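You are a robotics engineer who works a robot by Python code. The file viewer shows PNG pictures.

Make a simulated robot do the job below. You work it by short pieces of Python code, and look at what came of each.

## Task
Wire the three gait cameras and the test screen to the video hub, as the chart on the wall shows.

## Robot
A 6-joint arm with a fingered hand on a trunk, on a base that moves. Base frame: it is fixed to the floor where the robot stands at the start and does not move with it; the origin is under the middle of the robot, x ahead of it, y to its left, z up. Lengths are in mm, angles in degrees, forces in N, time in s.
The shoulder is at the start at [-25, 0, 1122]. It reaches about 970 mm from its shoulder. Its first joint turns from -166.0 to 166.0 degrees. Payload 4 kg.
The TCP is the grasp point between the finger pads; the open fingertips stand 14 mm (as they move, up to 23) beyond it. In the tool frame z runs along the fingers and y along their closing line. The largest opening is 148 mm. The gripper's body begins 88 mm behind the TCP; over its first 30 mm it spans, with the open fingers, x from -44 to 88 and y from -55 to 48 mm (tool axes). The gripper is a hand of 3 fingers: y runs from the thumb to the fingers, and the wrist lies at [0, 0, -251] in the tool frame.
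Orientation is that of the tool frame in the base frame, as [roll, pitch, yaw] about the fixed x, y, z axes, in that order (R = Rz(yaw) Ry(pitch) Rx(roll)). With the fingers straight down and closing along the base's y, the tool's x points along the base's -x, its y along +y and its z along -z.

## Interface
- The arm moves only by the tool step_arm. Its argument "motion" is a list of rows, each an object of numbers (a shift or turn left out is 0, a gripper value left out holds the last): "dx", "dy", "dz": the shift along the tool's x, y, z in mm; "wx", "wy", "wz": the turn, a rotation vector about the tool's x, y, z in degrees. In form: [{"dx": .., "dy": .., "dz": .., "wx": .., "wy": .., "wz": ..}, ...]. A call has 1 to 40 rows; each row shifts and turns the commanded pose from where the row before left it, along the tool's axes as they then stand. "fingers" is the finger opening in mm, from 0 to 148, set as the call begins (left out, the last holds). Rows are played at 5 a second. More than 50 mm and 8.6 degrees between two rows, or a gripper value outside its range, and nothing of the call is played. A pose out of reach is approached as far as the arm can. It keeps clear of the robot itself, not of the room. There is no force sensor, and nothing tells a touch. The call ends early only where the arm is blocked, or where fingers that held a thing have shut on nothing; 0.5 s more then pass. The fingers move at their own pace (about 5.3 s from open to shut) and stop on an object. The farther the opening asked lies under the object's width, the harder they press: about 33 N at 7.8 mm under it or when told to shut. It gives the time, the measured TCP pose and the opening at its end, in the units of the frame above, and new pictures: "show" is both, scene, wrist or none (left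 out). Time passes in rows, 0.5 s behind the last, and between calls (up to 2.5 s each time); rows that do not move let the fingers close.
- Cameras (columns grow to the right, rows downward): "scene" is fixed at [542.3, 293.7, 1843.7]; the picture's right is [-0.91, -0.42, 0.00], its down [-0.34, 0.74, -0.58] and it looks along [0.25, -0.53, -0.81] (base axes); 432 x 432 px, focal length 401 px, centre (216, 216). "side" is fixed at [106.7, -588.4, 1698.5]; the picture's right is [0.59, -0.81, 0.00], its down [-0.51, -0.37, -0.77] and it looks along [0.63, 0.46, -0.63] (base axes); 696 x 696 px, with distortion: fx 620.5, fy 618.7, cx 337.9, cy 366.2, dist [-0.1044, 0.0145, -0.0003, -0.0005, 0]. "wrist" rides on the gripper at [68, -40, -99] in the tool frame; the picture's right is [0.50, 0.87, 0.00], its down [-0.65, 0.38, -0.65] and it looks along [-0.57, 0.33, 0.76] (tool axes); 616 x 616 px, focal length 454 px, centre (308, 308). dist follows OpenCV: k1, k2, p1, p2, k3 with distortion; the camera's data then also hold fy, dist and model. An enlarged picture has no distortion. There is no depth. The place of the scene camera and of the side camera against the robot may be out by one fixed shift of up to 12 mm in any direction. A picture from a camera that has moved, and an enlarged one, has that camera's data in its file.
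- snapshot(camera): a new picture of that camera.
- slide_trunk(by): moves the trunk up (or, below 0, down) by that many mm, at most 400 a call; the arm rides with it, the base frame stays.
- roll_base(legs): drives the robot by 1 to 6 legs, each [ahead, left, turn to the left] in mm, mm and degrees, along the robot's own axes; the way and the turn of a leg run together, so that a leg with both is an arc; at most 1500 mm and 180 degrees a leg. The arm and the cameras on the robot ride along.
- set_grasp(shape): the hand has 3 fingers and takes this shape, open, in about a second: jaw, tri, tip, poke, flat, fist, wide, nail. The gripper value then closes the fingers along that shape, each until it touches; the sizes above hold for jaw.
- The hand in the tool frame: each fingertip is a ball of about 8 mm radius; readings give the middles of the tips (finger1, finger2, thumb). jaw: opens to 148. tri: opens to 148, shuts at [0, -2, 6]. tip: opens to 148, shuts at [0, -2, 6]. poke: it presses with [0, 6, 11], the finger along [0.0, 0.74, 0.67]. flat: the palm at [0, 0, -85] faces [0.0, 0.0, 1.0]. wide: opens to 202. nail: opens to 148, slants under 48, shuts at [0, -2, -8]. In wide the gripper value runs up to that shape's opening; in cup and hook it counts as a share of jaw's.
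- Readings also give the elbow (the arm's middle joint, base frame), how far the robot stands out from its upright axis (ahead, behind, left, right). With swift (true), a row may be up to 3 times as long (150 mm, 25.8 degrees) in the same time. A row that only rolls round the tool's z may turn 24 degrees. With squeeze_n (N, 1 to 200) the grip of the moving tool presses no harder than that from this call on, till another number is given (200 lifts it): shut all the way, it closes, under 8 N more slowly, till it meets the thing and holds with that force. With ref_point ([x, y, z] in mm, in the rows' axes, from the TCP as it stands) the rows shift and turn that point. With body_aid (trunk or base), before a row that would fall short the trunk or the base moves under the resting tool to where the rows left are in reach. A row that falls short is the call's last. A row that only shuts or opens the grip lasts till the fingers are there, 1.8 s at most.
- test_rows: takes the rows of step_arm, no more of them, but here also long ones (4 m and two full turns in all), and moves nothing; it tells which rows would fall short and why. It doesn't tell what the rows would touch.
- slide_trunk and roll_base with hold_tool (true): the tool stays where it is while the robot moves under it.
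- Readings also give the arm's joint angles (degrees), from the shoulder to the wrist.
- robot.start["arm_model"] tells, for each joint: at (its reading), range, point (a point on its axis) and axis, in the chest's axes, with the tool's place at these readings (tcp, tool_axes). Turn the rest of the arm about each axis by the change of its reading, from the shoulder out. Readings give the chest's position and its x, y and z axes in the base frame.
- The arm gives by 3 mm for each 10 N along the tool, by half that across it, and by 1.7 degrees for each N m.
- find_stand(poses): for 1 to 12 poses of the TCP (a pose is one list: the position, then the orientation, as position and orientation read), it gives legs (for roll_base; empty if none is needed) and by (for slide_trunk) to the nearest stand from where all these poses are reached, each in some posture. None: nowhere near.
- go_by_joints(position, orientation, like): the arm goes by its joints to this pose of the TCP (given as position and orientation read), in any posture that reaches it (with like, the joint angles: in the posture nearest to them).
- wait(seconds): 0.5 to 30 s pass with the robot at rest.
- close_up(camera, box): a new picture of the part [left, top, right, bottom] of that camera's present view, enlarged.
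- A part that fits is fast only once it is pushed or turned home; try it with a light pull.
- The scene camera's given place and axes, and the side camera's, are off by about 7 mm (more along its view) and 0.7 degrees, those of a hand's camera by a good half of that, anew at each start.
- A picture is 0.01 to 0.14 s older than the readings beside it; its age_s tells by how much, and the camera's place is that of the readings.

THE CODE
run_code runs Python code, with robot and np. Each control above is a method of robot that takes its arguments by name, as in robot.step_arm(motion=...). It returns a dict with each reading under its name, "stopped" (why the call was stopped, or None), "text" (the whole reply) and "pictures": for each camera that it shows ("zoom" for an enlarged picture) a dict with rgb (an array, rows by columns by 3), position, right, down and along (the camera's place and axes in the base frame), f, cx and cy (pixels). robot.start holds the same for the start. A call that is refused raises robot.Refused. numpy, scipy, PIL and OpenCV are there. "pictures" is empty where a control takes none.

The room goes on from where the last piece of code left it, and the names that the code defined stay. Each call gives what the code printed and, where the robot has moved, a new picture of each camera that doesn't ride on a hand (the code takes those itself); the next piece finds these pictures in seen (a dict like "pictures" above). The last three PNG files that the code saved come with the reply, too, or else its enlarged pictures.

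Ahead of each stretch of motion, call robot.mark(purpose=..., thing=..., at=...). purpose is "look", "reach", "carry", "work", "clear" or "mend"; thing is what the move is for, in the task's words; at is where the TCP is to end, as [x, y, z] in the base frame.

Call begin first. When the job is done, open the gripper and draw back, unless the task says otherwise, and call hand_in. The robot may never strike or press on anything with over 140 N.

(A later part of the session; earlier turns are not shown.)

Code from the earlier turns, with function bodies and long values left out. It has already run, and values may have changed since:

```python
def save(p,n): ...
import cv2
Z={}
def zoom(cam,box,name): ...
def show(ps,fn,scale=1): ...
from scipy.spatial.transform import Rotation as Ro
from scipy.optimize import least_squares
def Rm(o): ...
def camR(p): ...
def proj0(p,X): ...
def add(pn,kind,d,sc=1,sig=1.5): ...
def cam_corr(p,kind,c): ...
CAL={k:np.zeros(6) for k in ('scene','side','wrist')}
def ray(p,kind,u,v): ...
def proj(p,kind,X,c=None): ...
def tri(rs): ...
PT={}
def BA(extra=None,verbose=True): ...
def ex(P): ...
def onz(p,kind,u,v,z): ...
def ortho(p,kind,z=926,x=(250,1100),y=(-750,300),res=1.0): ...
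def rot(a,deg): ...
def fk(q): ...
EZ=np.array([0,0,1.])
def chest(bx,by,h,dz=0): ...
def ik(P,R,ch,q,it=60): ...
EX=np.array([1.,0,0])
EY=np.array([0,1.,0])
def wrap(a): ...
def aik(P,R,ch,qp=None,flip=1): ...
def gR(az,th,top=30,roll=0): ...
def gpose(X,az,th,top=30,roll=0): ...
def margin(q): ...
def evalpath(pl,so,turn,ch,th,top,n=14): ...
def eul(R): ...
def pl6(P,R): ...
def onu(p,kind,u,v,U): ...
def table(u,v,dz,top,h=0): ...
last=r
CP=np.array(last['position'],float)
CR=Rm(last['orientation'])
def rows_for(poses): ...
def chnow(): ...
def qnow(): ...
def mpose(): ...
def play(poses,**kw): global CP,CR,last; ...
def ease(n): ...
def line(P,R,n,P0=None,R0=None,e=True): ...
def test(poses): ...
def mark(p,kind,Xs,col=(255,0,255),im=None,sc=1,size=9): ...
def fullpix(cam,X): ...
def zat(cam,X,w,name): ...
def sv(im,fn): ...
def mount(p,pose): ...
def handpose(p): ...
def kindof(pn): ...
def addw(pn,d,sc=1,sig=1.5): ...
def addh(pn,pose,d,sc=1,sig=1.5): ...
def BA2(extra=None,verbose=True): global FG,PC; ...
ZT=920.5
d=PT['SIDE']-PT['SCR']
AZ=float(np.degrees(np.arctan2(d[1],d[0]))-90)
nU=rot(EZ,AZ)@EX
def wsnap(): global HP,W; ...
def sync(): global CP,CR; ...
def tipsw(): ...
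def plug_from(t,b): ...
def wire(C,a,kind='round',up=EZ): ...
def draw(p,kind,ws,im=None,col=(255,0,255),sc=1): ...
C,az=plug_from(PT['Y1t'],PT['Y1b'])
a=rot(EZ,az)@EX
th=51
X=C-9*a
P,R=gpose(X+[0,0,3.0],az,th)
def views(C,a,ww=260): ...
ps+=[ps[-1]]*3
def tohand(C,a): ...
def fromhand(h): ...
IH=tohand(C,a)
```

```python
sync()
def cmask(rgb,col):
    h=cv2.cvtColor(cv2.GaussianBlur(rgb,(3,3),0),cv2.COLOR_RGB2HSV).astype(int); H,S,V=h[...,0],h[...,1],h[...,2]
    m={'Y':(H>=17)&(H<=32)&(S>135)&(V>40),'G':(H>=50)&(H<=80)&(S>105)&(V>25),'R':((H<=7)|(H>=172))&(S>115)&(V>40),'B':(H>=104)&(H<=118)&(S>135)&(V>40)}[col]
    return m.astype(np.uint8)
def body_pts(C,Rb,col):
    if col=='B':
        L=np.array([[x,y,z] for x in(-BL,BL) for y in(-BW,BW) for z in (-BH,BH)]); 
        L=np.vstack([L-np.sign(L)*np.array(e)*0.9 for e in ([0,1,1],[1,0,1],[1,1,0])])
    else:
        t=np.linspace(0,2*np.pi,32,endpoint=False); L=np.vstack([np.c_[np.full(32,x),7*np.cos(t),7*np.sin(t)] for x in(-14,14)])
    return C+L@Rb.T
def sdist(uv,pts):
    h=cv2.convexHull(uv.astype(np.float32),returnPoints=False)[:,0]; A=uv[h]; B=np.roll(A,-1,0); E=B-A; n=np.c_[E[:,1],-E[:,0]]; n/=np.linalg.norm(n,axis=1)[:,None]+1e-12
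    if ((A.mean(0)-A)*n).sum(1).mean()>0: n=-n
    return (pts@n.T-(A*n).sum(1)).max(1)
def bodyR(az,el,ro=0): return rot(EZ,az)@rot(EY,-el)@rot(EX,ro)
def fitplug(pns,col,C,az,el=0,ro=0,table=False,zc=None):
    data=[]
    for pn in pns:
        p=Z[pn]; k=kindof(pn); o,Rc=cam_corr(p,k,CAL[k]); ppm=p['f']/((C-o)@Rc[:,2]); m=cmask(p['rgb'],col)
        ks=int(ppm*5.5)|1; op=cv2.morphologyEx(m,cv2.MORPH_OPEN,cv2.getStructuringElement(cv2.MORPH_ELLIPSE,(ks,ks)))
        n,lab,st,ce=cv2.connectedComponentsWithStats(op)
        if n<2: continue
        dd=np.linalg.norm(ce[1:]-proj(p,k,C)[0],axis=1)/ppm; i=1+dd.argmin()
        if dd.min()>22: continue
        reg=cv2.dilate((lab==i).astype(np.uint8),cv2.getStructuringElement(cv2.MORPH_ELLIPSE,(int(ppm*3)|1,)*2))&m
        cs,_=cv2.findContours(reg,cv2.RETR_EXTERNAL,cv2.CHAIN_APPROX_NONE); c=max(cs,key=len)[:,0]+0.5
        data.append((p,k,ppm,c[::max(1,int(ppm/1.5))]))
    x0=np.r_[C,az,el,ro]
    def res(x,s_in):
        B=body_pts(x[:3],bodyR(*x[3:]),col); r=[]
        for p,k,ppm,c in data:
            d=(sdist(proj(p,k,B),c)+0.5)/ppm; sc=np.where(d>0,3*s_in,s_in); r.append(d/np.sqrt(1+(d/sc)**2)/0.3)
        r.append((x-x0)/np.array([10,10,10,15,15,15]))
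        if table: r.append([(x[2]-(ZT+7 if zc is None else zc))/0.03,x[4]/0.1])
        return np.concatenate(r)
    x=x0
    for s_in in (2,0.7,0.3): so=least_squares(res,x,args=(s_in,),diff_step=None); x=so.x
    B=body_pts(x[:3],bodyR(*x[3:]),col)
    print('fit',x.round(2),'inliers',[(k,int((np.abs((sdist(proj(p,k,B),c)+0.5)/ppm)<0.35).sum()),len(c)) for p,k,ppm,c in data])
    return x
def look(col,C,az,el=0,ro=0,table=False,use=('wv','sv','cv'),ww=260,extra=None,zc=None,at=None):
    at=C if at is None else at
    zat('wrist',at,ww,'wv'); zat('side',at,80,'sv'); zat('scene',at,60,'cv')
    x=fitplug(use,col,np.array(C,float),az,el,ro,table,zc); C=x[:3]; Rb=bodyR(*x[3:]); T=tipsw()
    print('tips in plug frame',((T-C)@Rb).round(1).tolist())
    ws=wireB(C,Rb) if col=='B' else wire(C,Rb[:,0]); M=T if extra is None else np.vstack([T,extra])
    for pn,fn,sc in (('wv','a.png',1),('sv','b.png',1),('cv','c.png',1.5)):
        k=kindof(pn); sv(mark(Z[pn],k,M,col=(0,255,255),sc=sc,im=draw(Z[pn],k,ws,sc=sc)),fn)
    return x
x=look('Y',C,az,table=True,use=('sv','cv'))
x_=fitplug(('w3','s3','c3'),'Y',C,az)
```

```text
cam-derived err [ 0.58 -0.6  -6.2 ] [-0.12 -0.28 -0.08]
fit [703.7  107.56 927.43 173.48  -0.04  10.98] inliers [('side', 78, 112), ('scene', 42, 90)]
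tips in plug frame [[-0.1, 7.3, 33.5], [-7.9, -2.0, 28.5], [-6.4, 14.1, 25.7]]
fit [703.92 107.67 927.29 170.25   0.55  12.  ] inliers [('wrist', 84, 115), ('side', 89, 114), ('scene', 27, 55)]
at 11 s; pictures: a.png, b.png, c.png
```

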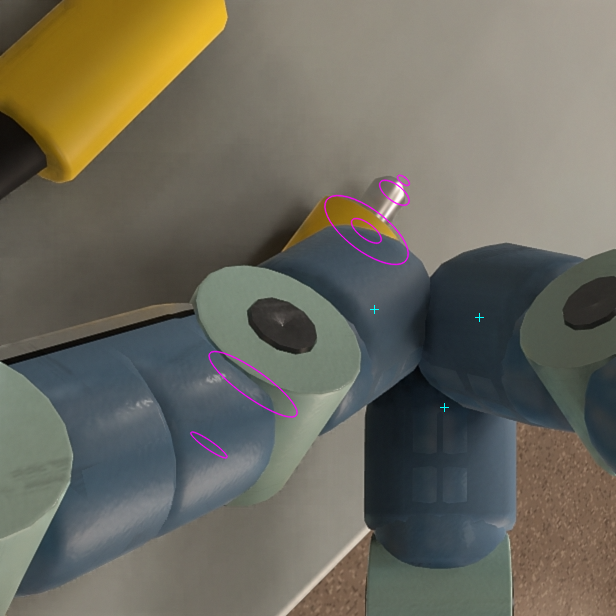

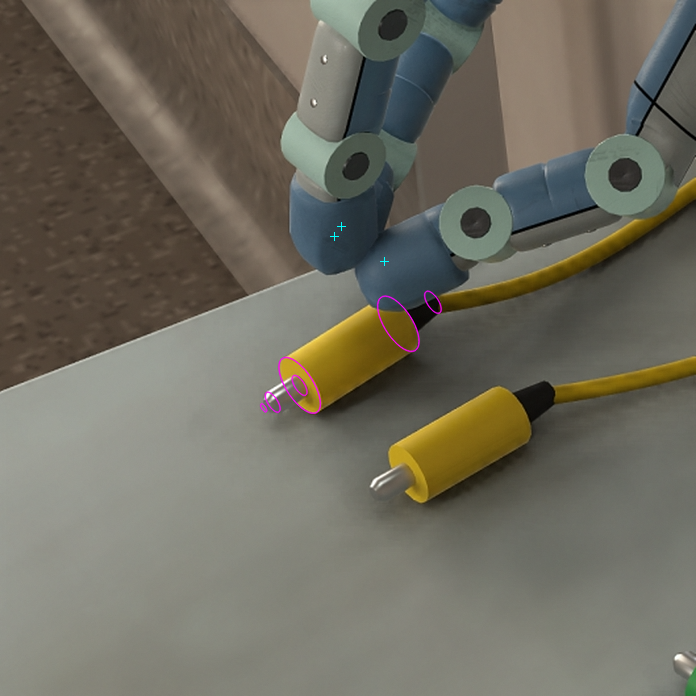

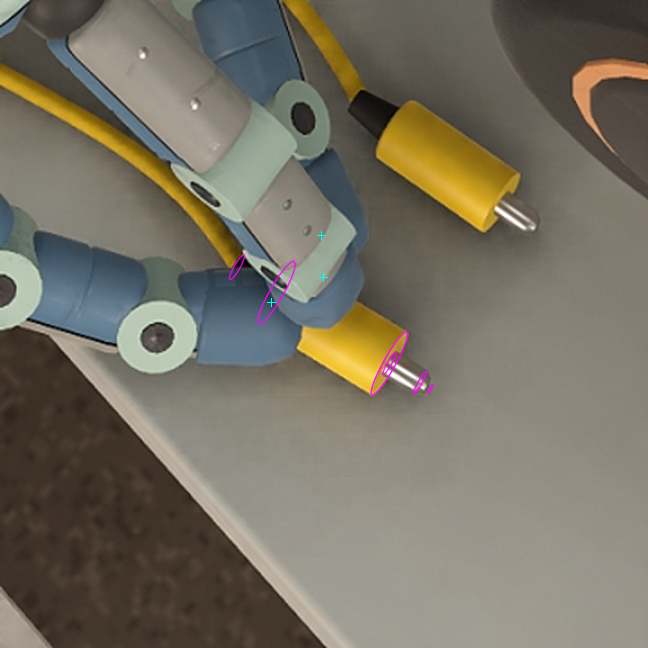

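```python
_fit=fitplug
def fitplug(pns,col,C,az,el=0,ro=0,table=False,zc=None):
    x=_fit(pns,col,C,az,el,ro,table,zc)
    if col!='B': x[5]=0
    return x
C=x[:3].copy(); az=172; a=rot(EZ,az)@EX
th=50; X=C-10*a; X[2]=ZT+8
P,R=gpose(X+[0,0,1.0],az,th)
robot.mark(purpose='mend',thing='yellow lead, first plug',at=[float(v) for v in P])
ps=line(CP+[0,0,-4],CR,2); ps+=line(P,R,6,*ps[-1])
play(ps,fingers=28); wsnap(); print((tipsw()[:,2]-ZT).round(1))
x=look('Y',C,az,table=False)
```

```text
t 12.7 stopped None pos [712.7 106.1 939.9] err [-0.  -0.2  0. ] [-0.08 -0.    0.13] gap 28.9 
 tips [[19.3, 10.5, 5.4], [-19.7, 10.8, 5.9], [-0.5, -21.5, 4.6]] q [   2.9   54.7   61.     4.2  106.4 -115.8] chest [216.3, 112.0, 1125.7]
cam-derived err [-0.66  0.07  0.68] [-0.08  0.02  0.07]
[33.4  7.3  8.6]
fit [703.74 107.68 927.41 175.83   1.21  10.73] inliers [('wrist', 92, 122), ('side', 86, 111), ('scene', 28, 67)]
tips in plug frame [[10.4, 0.1, 26.3], [-12.6, -18.2, 0.6], [-10.8, 19.3, 1.9]]
at 13 s; pictures: scene, side, a.png, b.png, c.png
```

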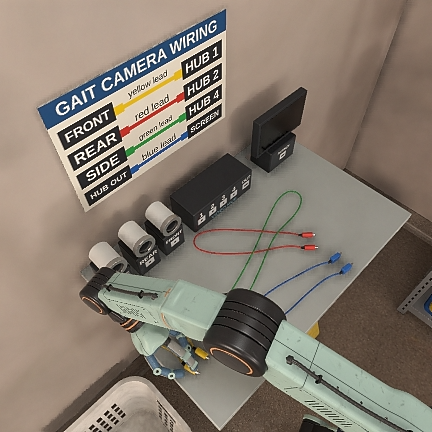

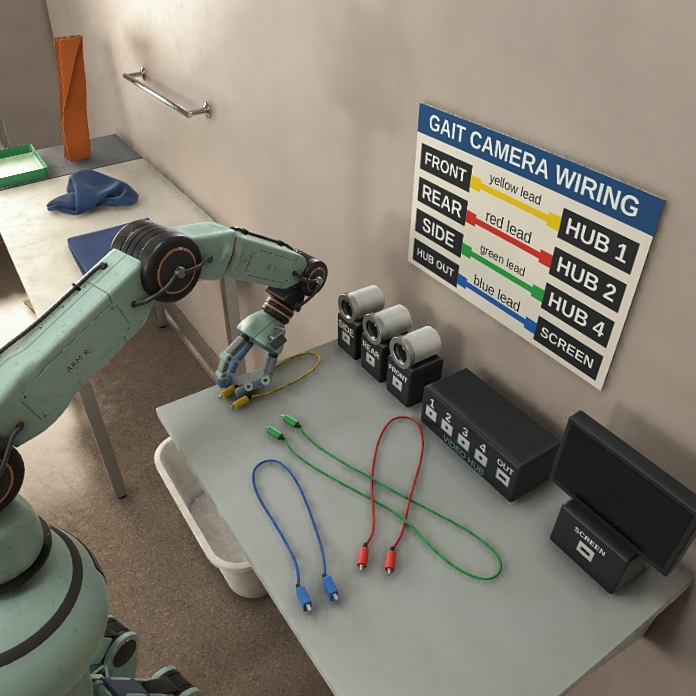

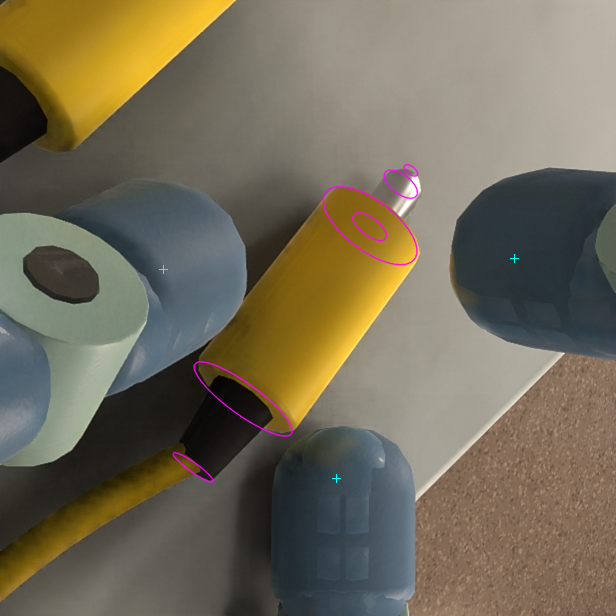

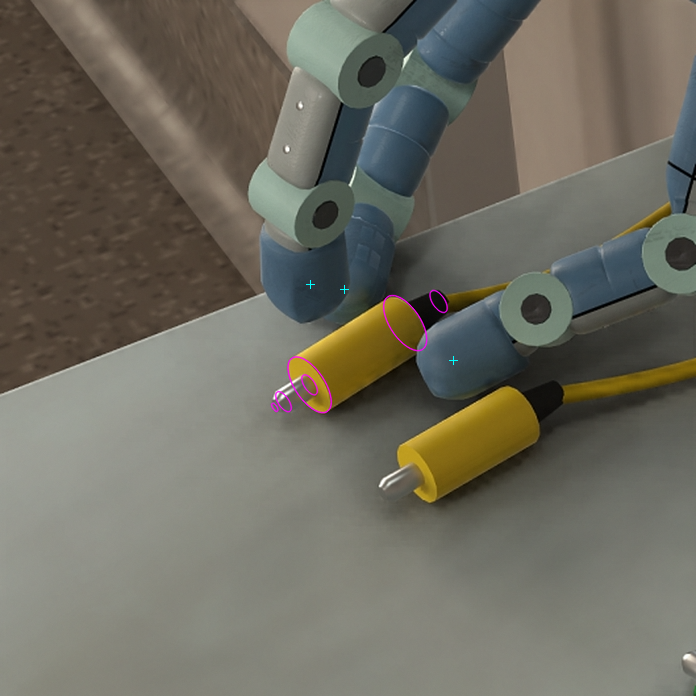

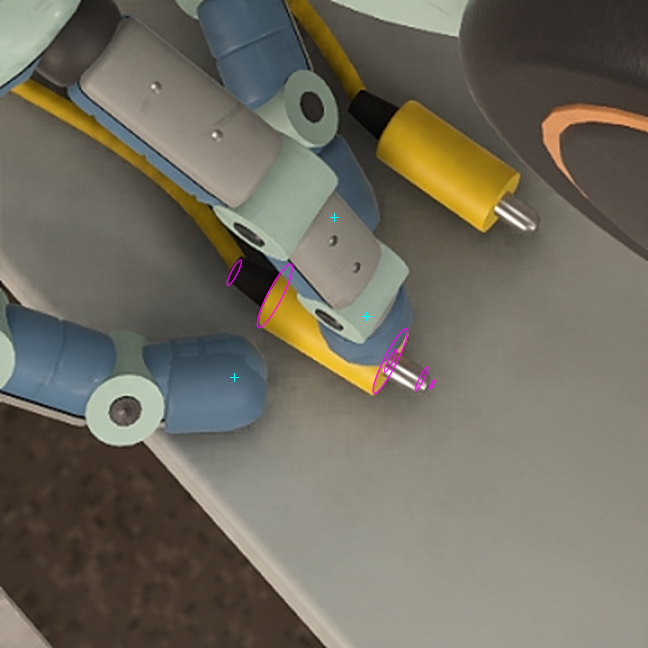

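```python
C=x[:3].copy(); az=175; a=rot(EZ,az)@EX
X=C-9.5*a; X[2]=ZT+8
P,R=gpose(X+[0,0,-1.8],az,th)
ps=line(P,R,2,e=False); ps+=[ps[-1]]*2
play(ps,fingers=11); wsnap(); print((tipsw()[:,2]-ZT).round(1))
x=look('Y',C,az,table=False)
```

```text
t 14.0 stopped None pos [712.3 106.1 938.6] err [-0.  -0.8  1.5] [-0.2   0.15 -0.17] gap 17.1 
 tips [[3.1, -0.4, -1.5], [-2.8, 9.3, 1.1], [0.1, -10.6, 1.8]] q [   2.    55.    60.9    2.6  106.4 -117.3] chest [216.2, 111.9, 1125.7]
cam-derived err [-0.92  0.15  1.  ] [-0.13  0.11 -0.2 ]
[20.4 18.5 12.4]
fit [703.02 108.86 926.99 186.    -1.49  22.34] inliers [('wrist', 38, 64), ('side', 44, 86), ('scene', 50, 87)]
tips in plug frame [[-7.7, 4.4, 13.8], [-8.1, -7.1, 11.9], [-8.5, 12.1, 5.7]]
at 14 s; pictures: scene, side, a.png, b.png, c.png
```

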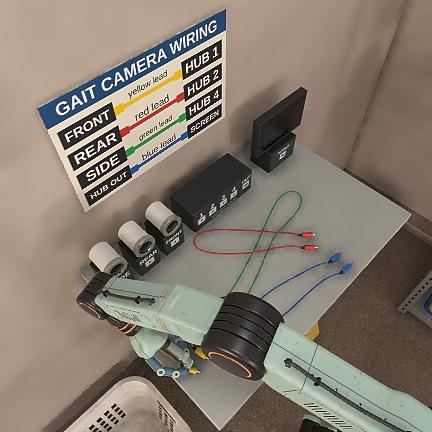

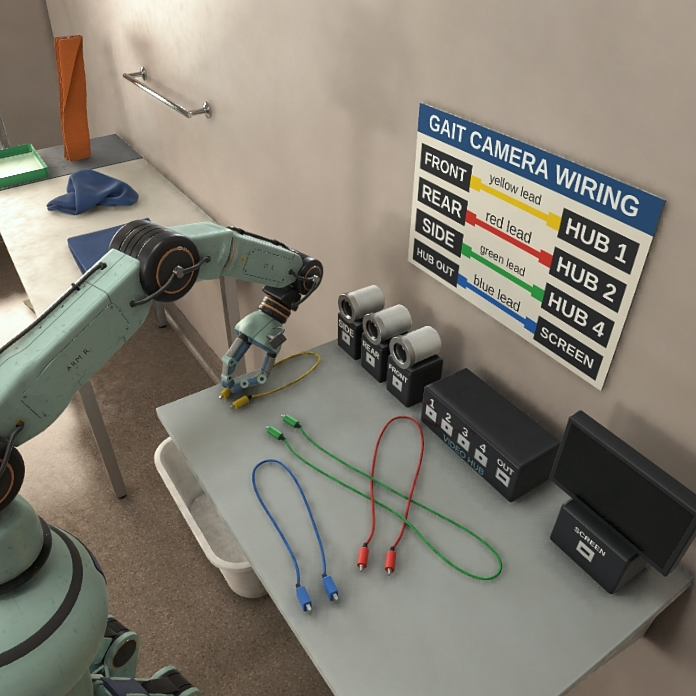

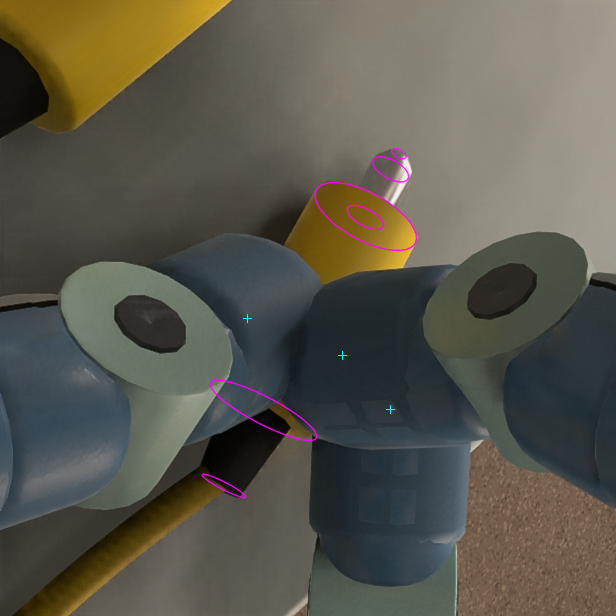

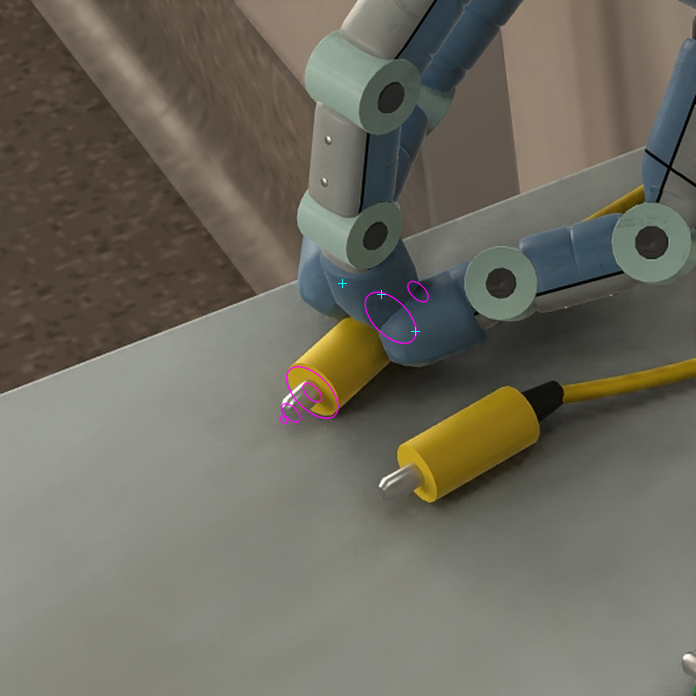

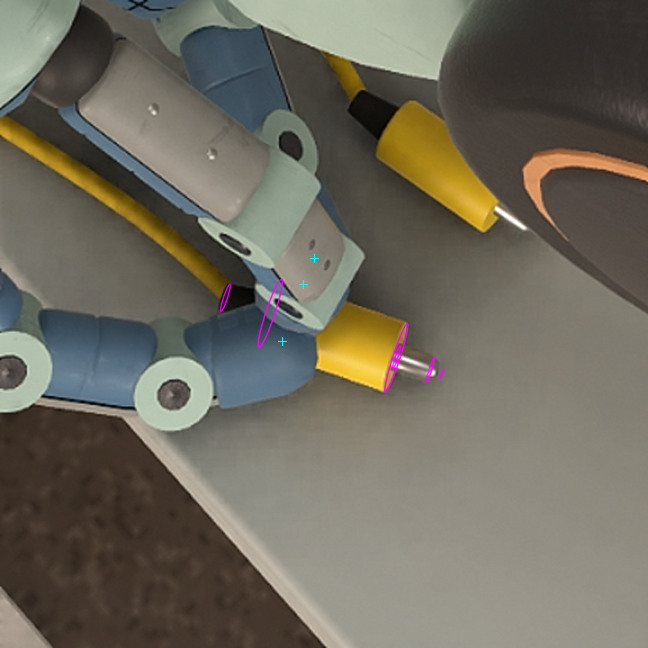

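```python
KEEP={k+'_2':Z[k] for k in ('wv','sv','cv')}
C=x[:3].copy(); az=183; a=rot(EZ,az)@EX; th=47
X=C-9*a; X[2]=ZT+8
P,R=gpose(X+[0,0,2.3],az,th)
ps=line(CP+[0,0,3],CR,2,e=False); ps+=line(P,R,3,*ps[-1])
play(ps,fingers=26); wsnap(); print((tipsw()[:,2]-ZT).round(1))
x=look('Y',C,az,table=False)
```

```text
t 15.5 stopped None pos [711.4 109.9 940.7] err [ 0.8  0.6 -0.4] [-0.21  0.22 -0.25] gap 25.9 
 tips [[17.4, 10.2, 5.9], [-16.4, 11.2, 4.9], [1.0, -20.0, 5.6]] q [  -0.5   52.1   64.8   -1.9  102.5 -121.8] chest [216.5, 112.1, 1125.7]
cam-derived err [0.09 0.56 0.46] [-0.11  0.18 -0.3 ]
[31.9 11.4 10.6]
fit [704.   108.61 927.63 181.94  -0.59  12.42] inliers [('wrist', 59, 115), ('side', 23, 107), ('scene', 37, 70)]
tips in plug frame [[11.0, -0.9, 24.8], [-8.8, -18.9, 4.2], [-9.1, 16.8, 3.4]]
at 16 s; pictures: scene, side, a.png, b.png, c.png
```

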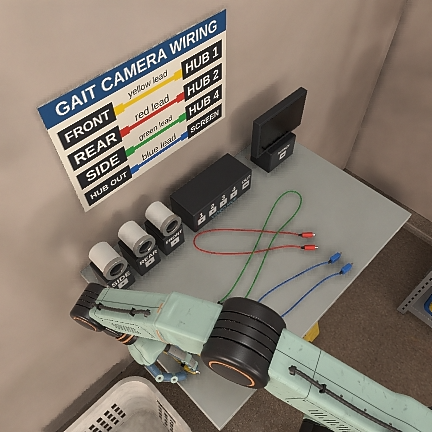

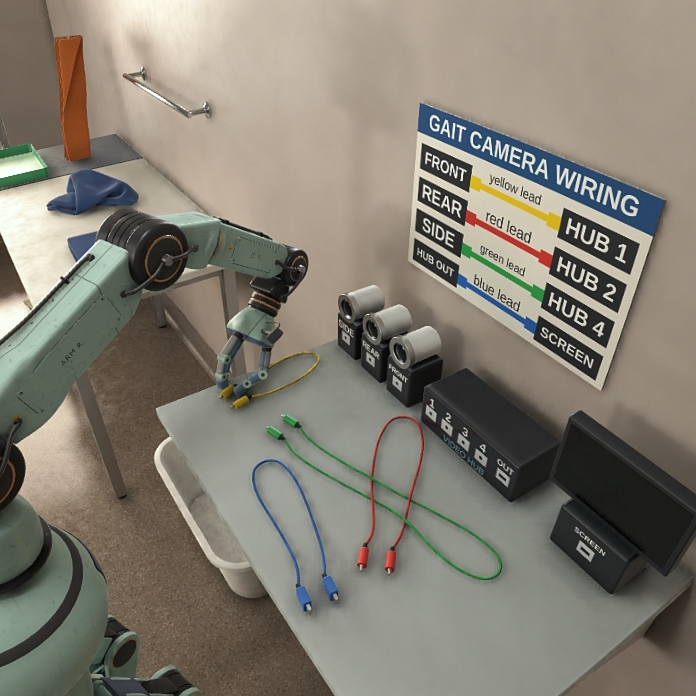

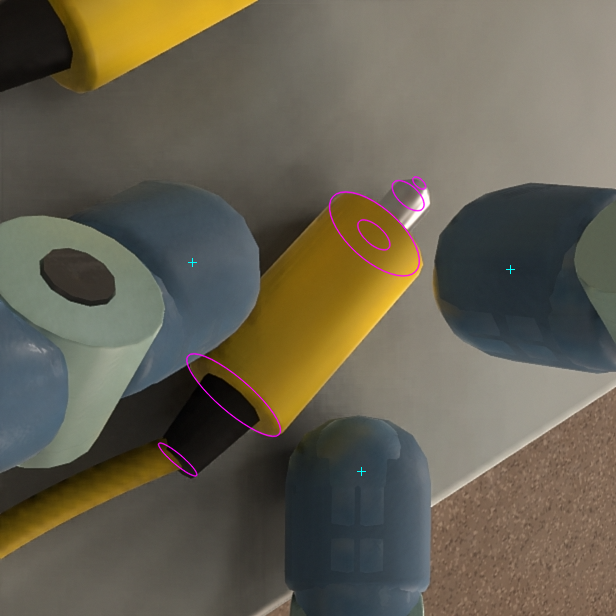

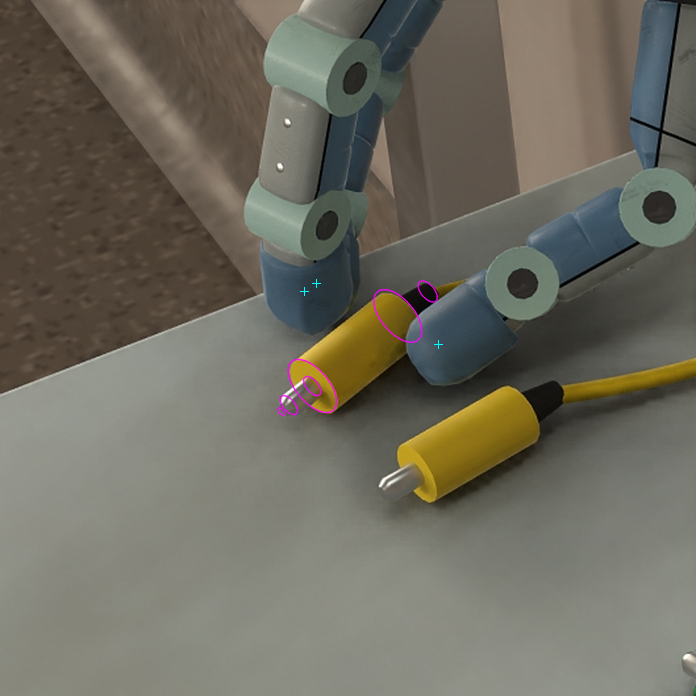

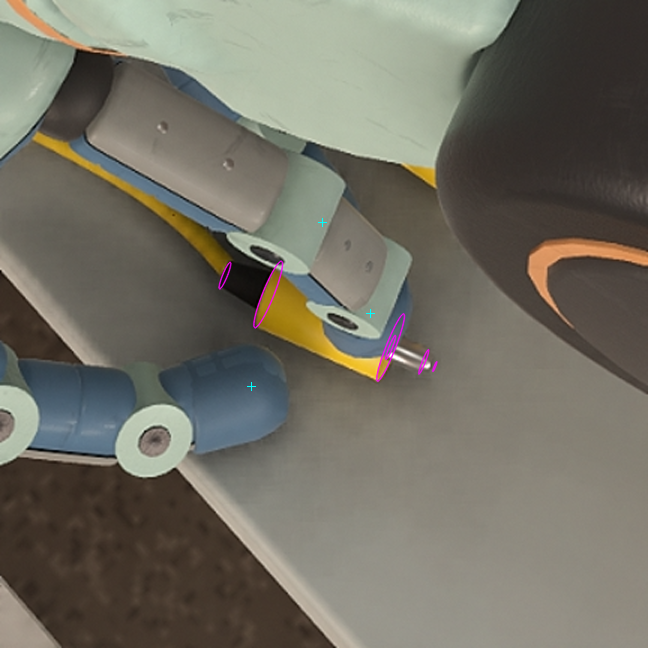

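```python
C=x[:3].copy(); az=182; a=rot(EZ,az)@EX; l=np.cross(EZ,a)
ps=line(CP+[0,0,-2.0]+0.8*l-1.0*a,CR,2,e=False); ps+=[ps[-1]]*2
play(ps,fingers=14,squeeze_n=8); wsnap(); print((tipsw()[:,2]-ZT).round(1))
x=look('Y',C,az,table=False)
```

```text
t 16.8 stopped None pos [711.9 108.8 940.5] err [0.3 0.3 1.4] [-0.14  0.15 -0.15] gap 14.5 
 tips [[6.0, 2.5, 1.9], [-10.9, 8.1, 4.5], [-1.1, -12.9, 5.0]] q [  -0.4   52.3   64.6   -1.9  102.4 -121.9] chest [216.5, 112.1, 1125.7]
cam-derived err [ 0.04 -0.32  1.08] [-0.13  0.11 -0.17]
[23.1 12.6 10.9]
fit [703.38 109.42 927.16 185.38  -0.67   3.59] inliers [('wrist', 17, 54), ('side', 43, 87), ('scene', 42, 77)]
tips in plug frame [[-2.5, 2.6, 16.4], [-9.1, -10.4, 5.9], [-9.1, 12.7, 4.1]]
at 17 s; pictures: scene, side, a.png, b.png, c.png
```

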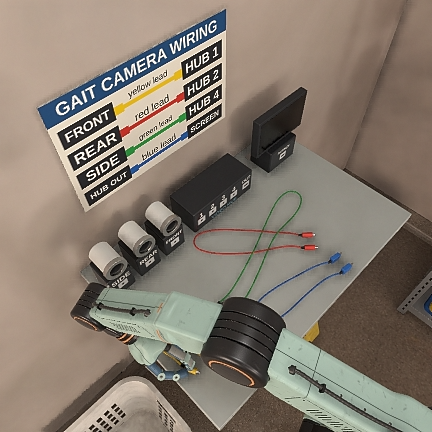

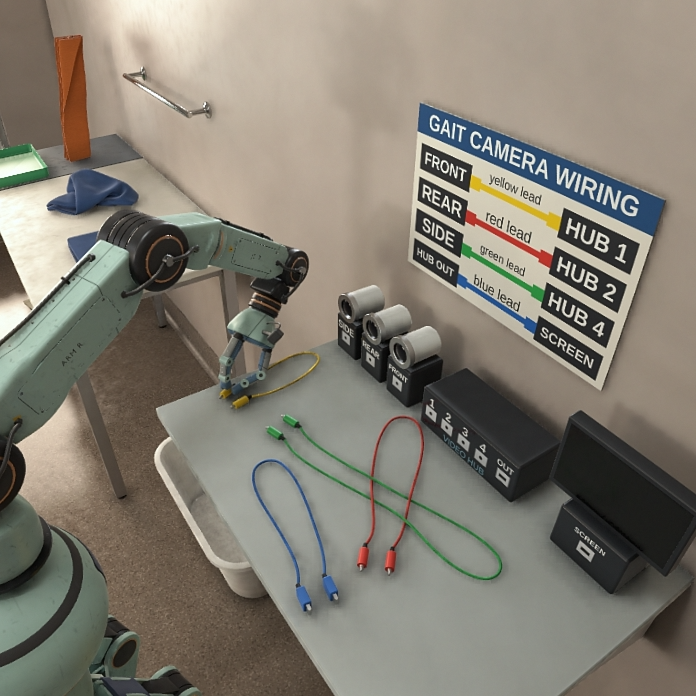

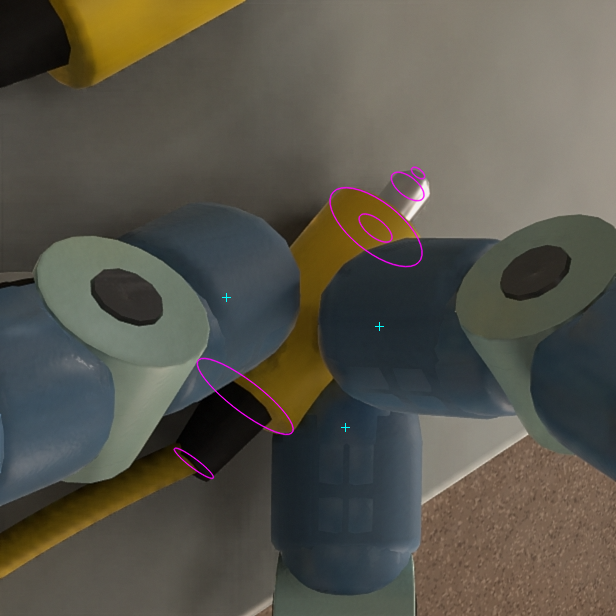

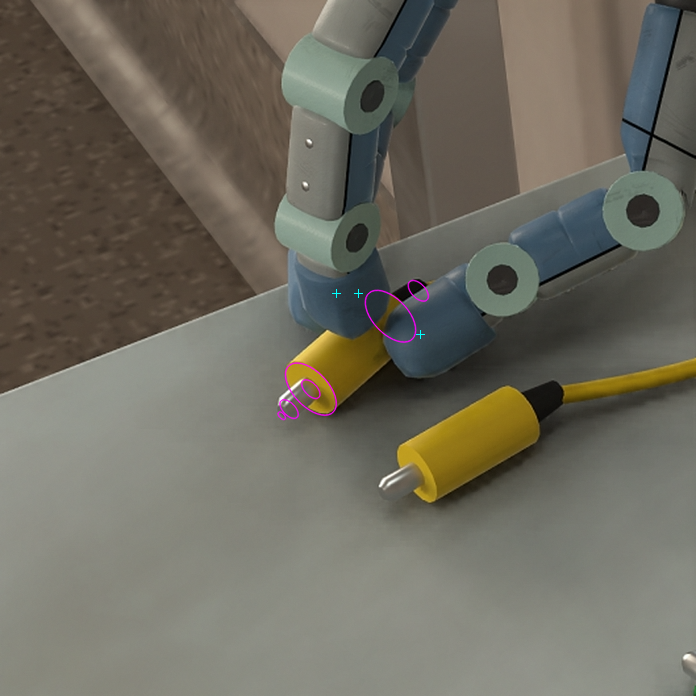

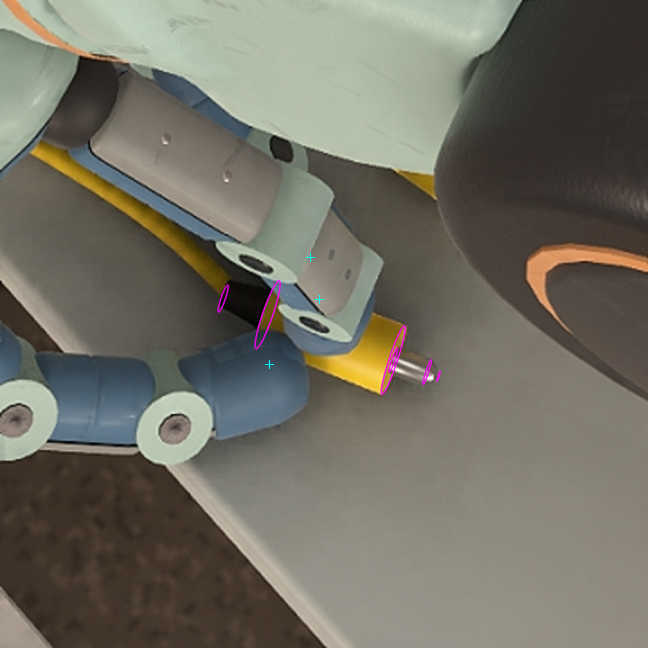

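```python
KEEP.update({k+'_3':Z[k] for k in ('wv','sv','cv')})
last=robot.wait(seconds=0.5); print(last['text']); wsnap(); print((tipsw()[:,2]-ZT).round(1))
x=look('Y',C,az,table=False)
```

```text
clock: 17.3
position: [711.8, 108.9, 940.7]
orientation: [151.8, -39.5, -136.9]
finger_gap: 14.6
shape: jaw
fingertips: [[9.3, 5.7, 4.4], [-12.3, 7.1, 4.5], [-0.2, -13.9, 4.8]]
joint angles: [-0.4, 52.3, 0.0, 64.6, -1.9, 102.4, -121.9]
elbow: [590.0, 115.5, 1274.2]
trunk travel left (down, up): [-272.0, 45.0]
robot x, y, heading: [273.4, 113.3, -0.1]
stands out: [680.0, 280.0, 363.0, 260.0]
chest position: [216.5, 112.1, 1125.7]
chest axes: [[0.9908, 0.0, -0.1357], [0.0, 1.0, 0.0], [0.1357, 0.0, 0.9908]]
cam-derived err [-0.08 -0.22  1.28] [-0.13  0.12 -0.17]
[24.9 11.6 11.4]
fit [703.28 109.7  926.73 183.89   0.05 -17.71] inliers [('wrist', 51, 120), ('side', 41, 89), ('scene', 37, 72)]
tips in plug frame [[2.5, 1.5, 18.7], [-9.9, -10.3, 5.4], [-9.3, 14.0, 5.2]]
at 17 s; pictures: scene, side, a.png, b.png, c.png
```

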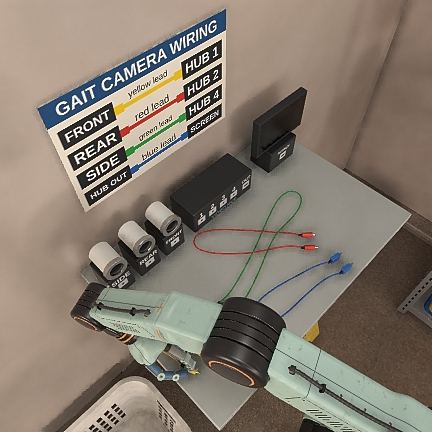

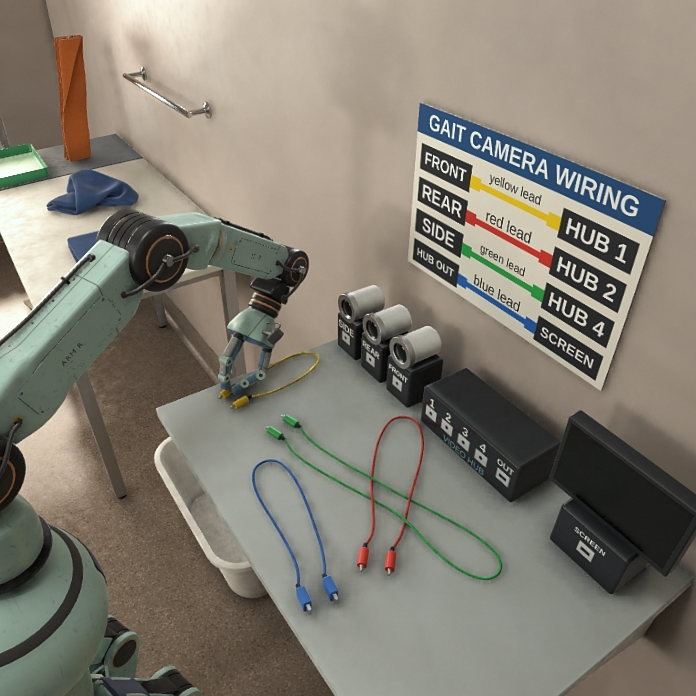

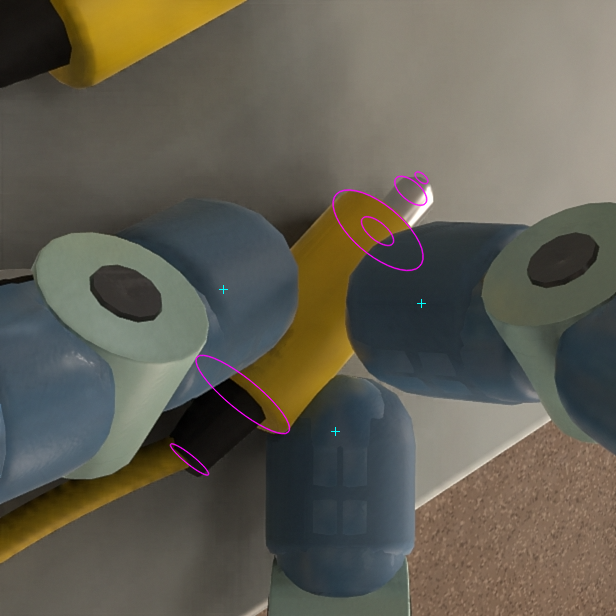

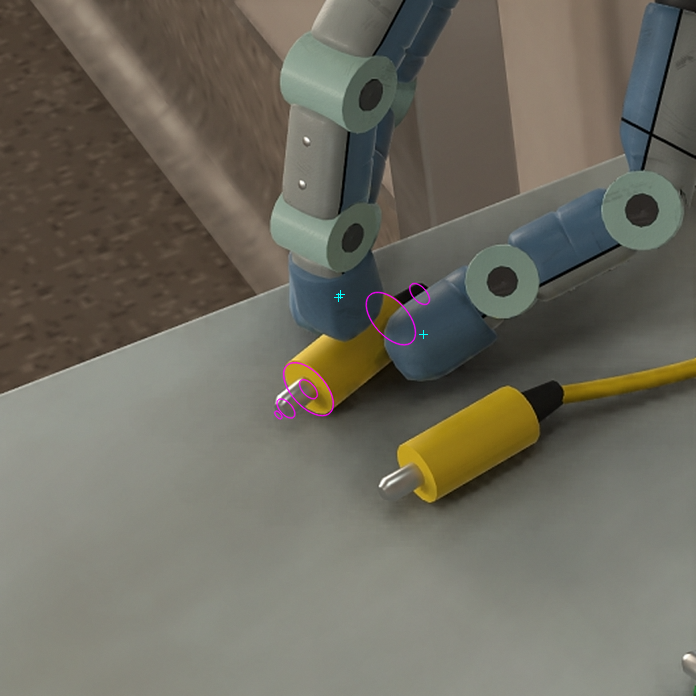

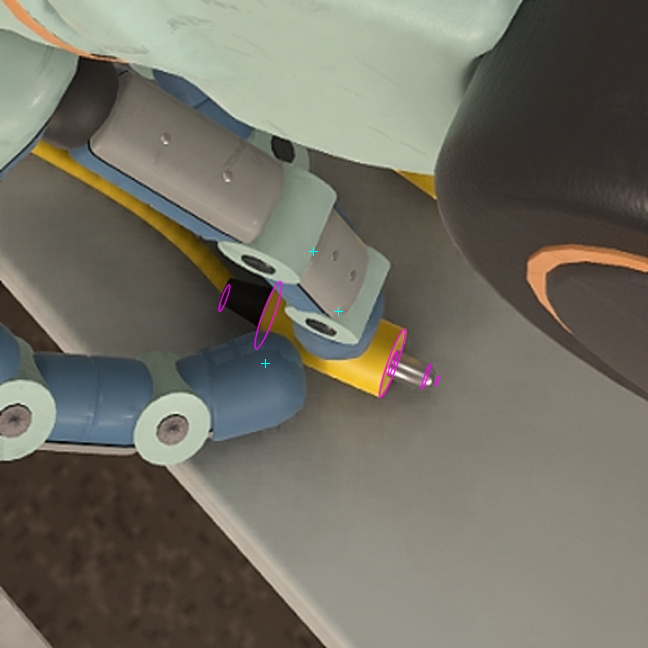

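```python
C=x[:3].copy(); a=bodyR(x[3],x[4])[:,0]; IH=tohand(C,a)
def azel(a): return float(np.degrees(np.arctan2(a[1],a[0]))),float(np.degrees(np.arcsin(a[2])))
robot.mark(purpose='carry',thing='yellow lead plug to HUB 1',at=[float(v) for v in gpose(PT['H1']-45*nU,AZ,51)[0]])
play(line(CP+[0,0,16],CR,3)); wsnap()
C2,a2=fromhand(IH); x=look('Y',(C+C2)/2,*azel(a2))
```

```text
t 18.4 stopped None pos [710.8 108.5 956.2] err [-0.8  0.   1.1] [-0.14  0.15 -0.15] gap 14.5 
 tips [[10.2, 5.7, 5.2], [-13.0, 8.2, 5.9], [-0.3, -14.5, 5.7]] q [  -0.4   50.9   64.7   -1.9  103.7 -121.9] chest [216.5, 112.1, 1125.7]
cam-derived err [-0.81 -0.63  0.84] [-0.14  0.09 -0.18]
fit [ 700.87  111.02  938.99 -167.85   13.54   12.45] inliers [('wrist', 46, 110), ('side', 21, 93), ('scene', 7, 50)]
tips in plug frame [[7.7, 3.4, 20.8], [-9.7, -8.1, 10.2], [-6.0, 17.6, 9.3]]
at 18 s; pictures: scene, side, a.png, b.png, c.png
```

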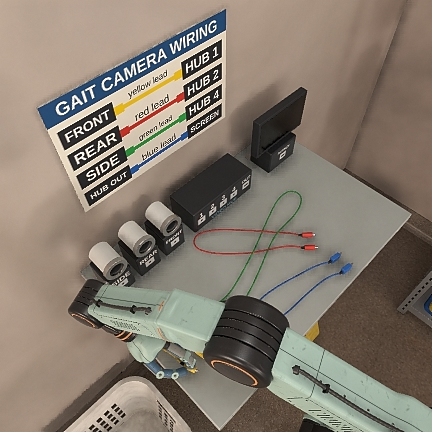

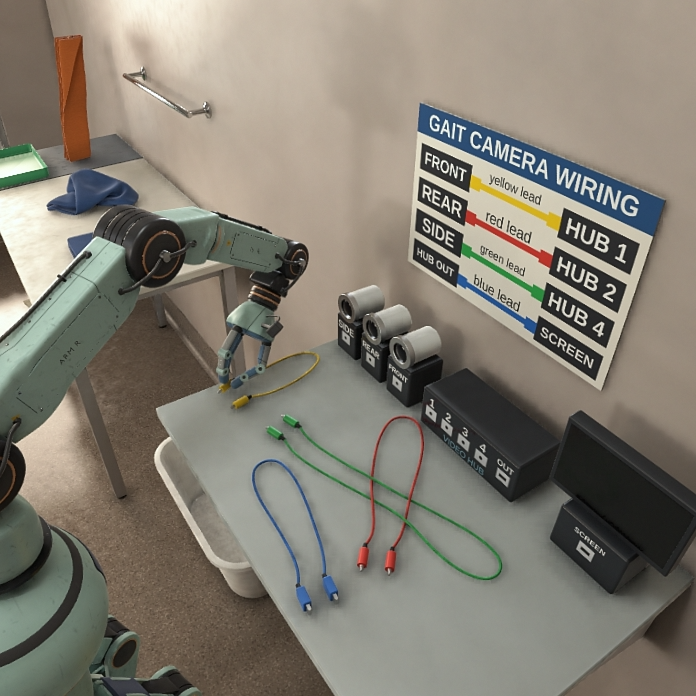

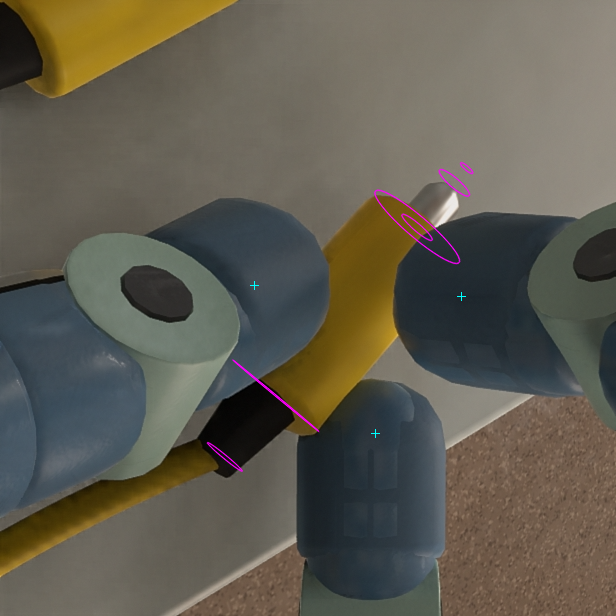

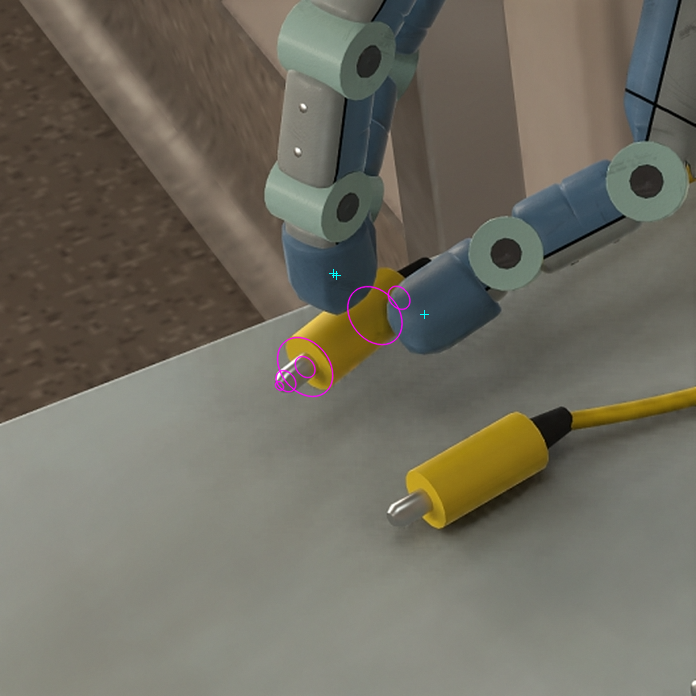

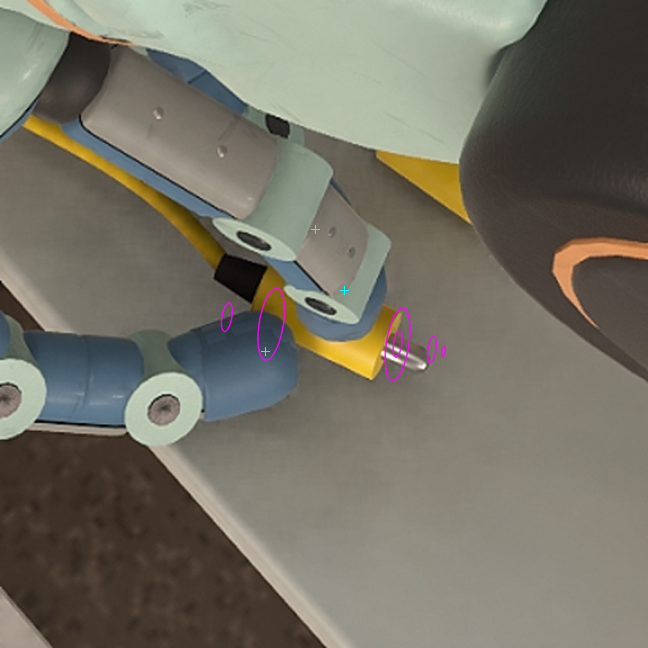

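```python
x=look('Y',C2+[0,0,2],178,-3)
```

```text
fit [702.98 109.02 941.93 178.41  -6.39  -1.08] inliers [('wrist', 53, 111), ('side', 31, 94), ('scene', 20, 49)]
tips in plug frame [[1.7, 2.0, 19.4], [-7.8, -12.6, 3.9], [-10.2, 13.3, 3.6]]
at 18 s; pictures: a.png, b.png, c.png
```

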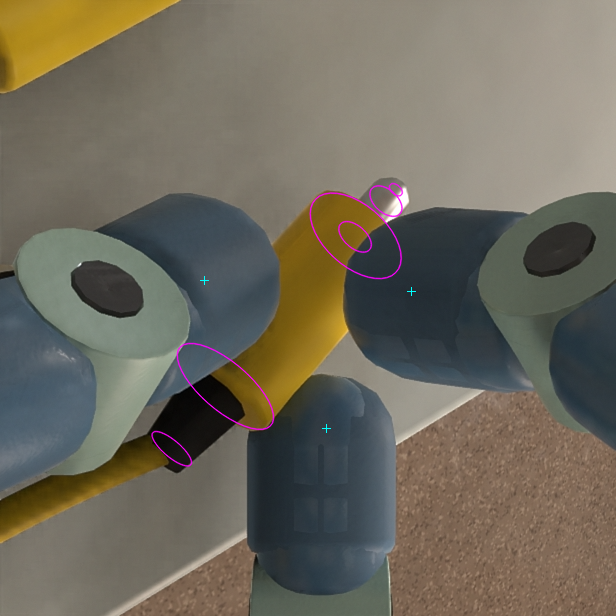

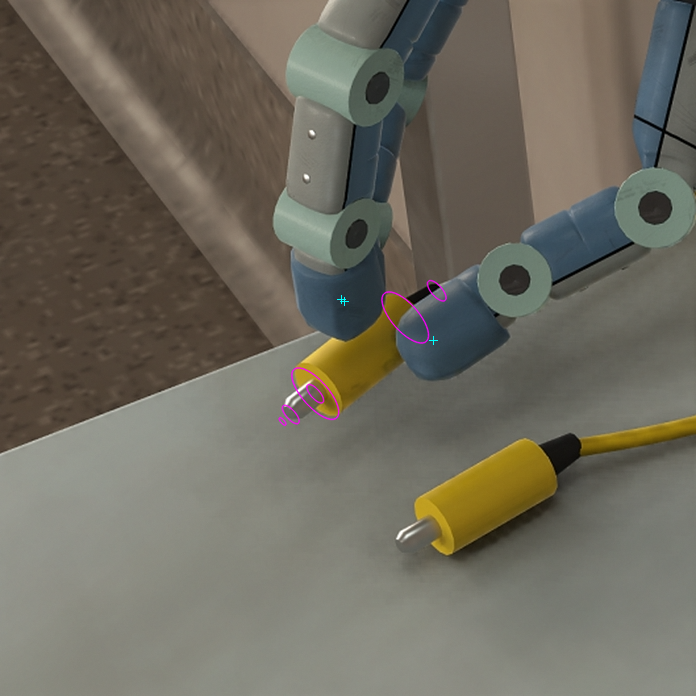

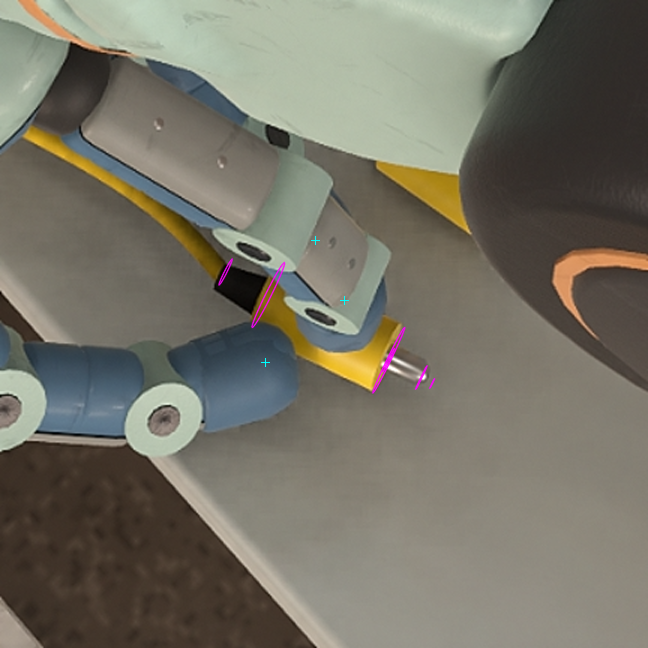

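```python
def fmask(rgb):
    h=cv2.cvtColor(cv2.GaussianBlur(rgb,(5,5),0),cv2.COLOR_RGB2HSV).astype(int); H,S,V=h[...,0],h[...,1],h[...,2]
    return (((H>=88)&(H<=120)&(S>45)&(S<135)&(V>22))|((H>=40)&(H<88)&(S>22)&(S<75)&(V>70))).astype(np.uint8)
def fitplug(pns,col,C,az,el=0,ro=0,table=False,zc=None,clicks={}):
    data=[]
    for pn in pns:
        p=Z[pn]; k=kindof(pn); o,Rc=cam_corr(p,k,CAL[k]); ppm=p['f']/((C-o)@Rc[:,2]); m=cmask(p['rgb'],col); c=np.zeros((0,2))
        ks=int(ppm*5)|1; op=cv2.morphologyEx(m,cv2.MORPH_OPEN,cv2.getStructuringElement(cv2.MORPH_ELLIPSE,(ks,ks)))
        n,lab,st,ce=cv2.connectedComponentsWithStats(op)
        if n>=2:
            dd=np.linalg.norm(ce[1:]-proj(p,k,C)[0],axis=1)/ppm
            if dd.min()<22:
                sel=np.isin(lab,1+np.where(dd<=max(dd.min(),13))[0]).astype(np.uint8)
                reg=cv2.dilate(sel,cv2.getStructuringElement(cv2.MORPH_ELLIPSE,(int(ppm*3)|1,)*2))&m
                cs,_=cv2.findContours(reg,cv2.RETR_EXTERNAL,cv2.CHAIN_APPROX_NONE); c=np.vstack([q[:,0] for q in cs])
                fm=cv2.morphologyEx(fmask(p['rgb']),cv2.MORPH_OPEN,np.ones((7,7),np.uint8)); fm=cv2.dilate(fm,cv2.getStructuringElement(cv2.MORPH_ELLIPSE,(15,15)))
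                c=c[fm[c[:,1],c[:,0]]==0]+0.5
        data.append((pn,p,k,ppm,c[::max(1,int(ppm/2))]))
    x0=np.r_[C,az,el,ro,np.zeros(2*len(data))]
    def res(x,s_in):
        Rb=bodyR(x[3],x[4],x[5] if col=='B' else 0); B=body_pts(x[:3],Rb,col); r=[]
        for i,(pn,p,k,ppm,c) in enumerate(data):
            off=x[6+2*i:8+2*i]*ppm
            if len(c):
                d=(sdist(proj(p,k,B)+off,c)+0.5)/ppm; sc=np.where(d>0,2*s_in,s_in); r.append(d/np.sqrt(1+(d/sc)**2)/0.4)
            for L,uv in clicks.get(pn,[]):
                L=np.array([L,0,0.]) if np.isscalar(L) else np.array(L); r.append((proj(p,k,x[:3]+Rb@L)[0]+off-uv)/ppm/0.2)
        r.append((x-x0)/np.r_[10,10,10,15,15,15,[0.4]*(2*len(data))])
        if table: r.append([(x[2]-(ZT+7 if zc is None else zc))/0.1,x[4]/0.3])
        return np.concatenate(r)
    x=x0
    for s_in in (4,1.2,0.4): so=least_squares(res,x,args=(s_in,)); x=so.x
    sd=np.sqrt(np.diag(np.linalg.inv(so.jac.T@so.jac))); B=body_pts(x[:3],bodyR(*x[3:6]),col)
    print('fit',x[:6].round(2),'sd',sd[:6].round(1),'off',x[6:].round(1),[(k,int((np.abs((sdist(proj(p,k,B)+x[6+2*i:8+2*i]*ppm,c)+0.5)/ppm)<0.35).sum()) if len(c) else 0,len(c)) for i,(pn,p,k,ppm,c) in enumerate(data)])
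    return x[:6]
x=look('Y',C2+[0,0,2],178,-3)
```

```text
fit [703.56 108.45 943.04 174.97 -12.23  -0.  ] sd [ 0.3  0.3  0.4  0.6  0.7 15. ] off [ 0.  -0.4 -0.2  0.2 -0.6 -0. ] [('wrist', 56, 77), ('side', 51, 91), ('scene', 42, 113)]
tips in plug frame [[0.5, 1.7, 18.4], [-6.6, -13.6, 2.3], [-10.4, 12.1, 1.4]]
at 18 s; pictures: a.png, b.png, c.png
```

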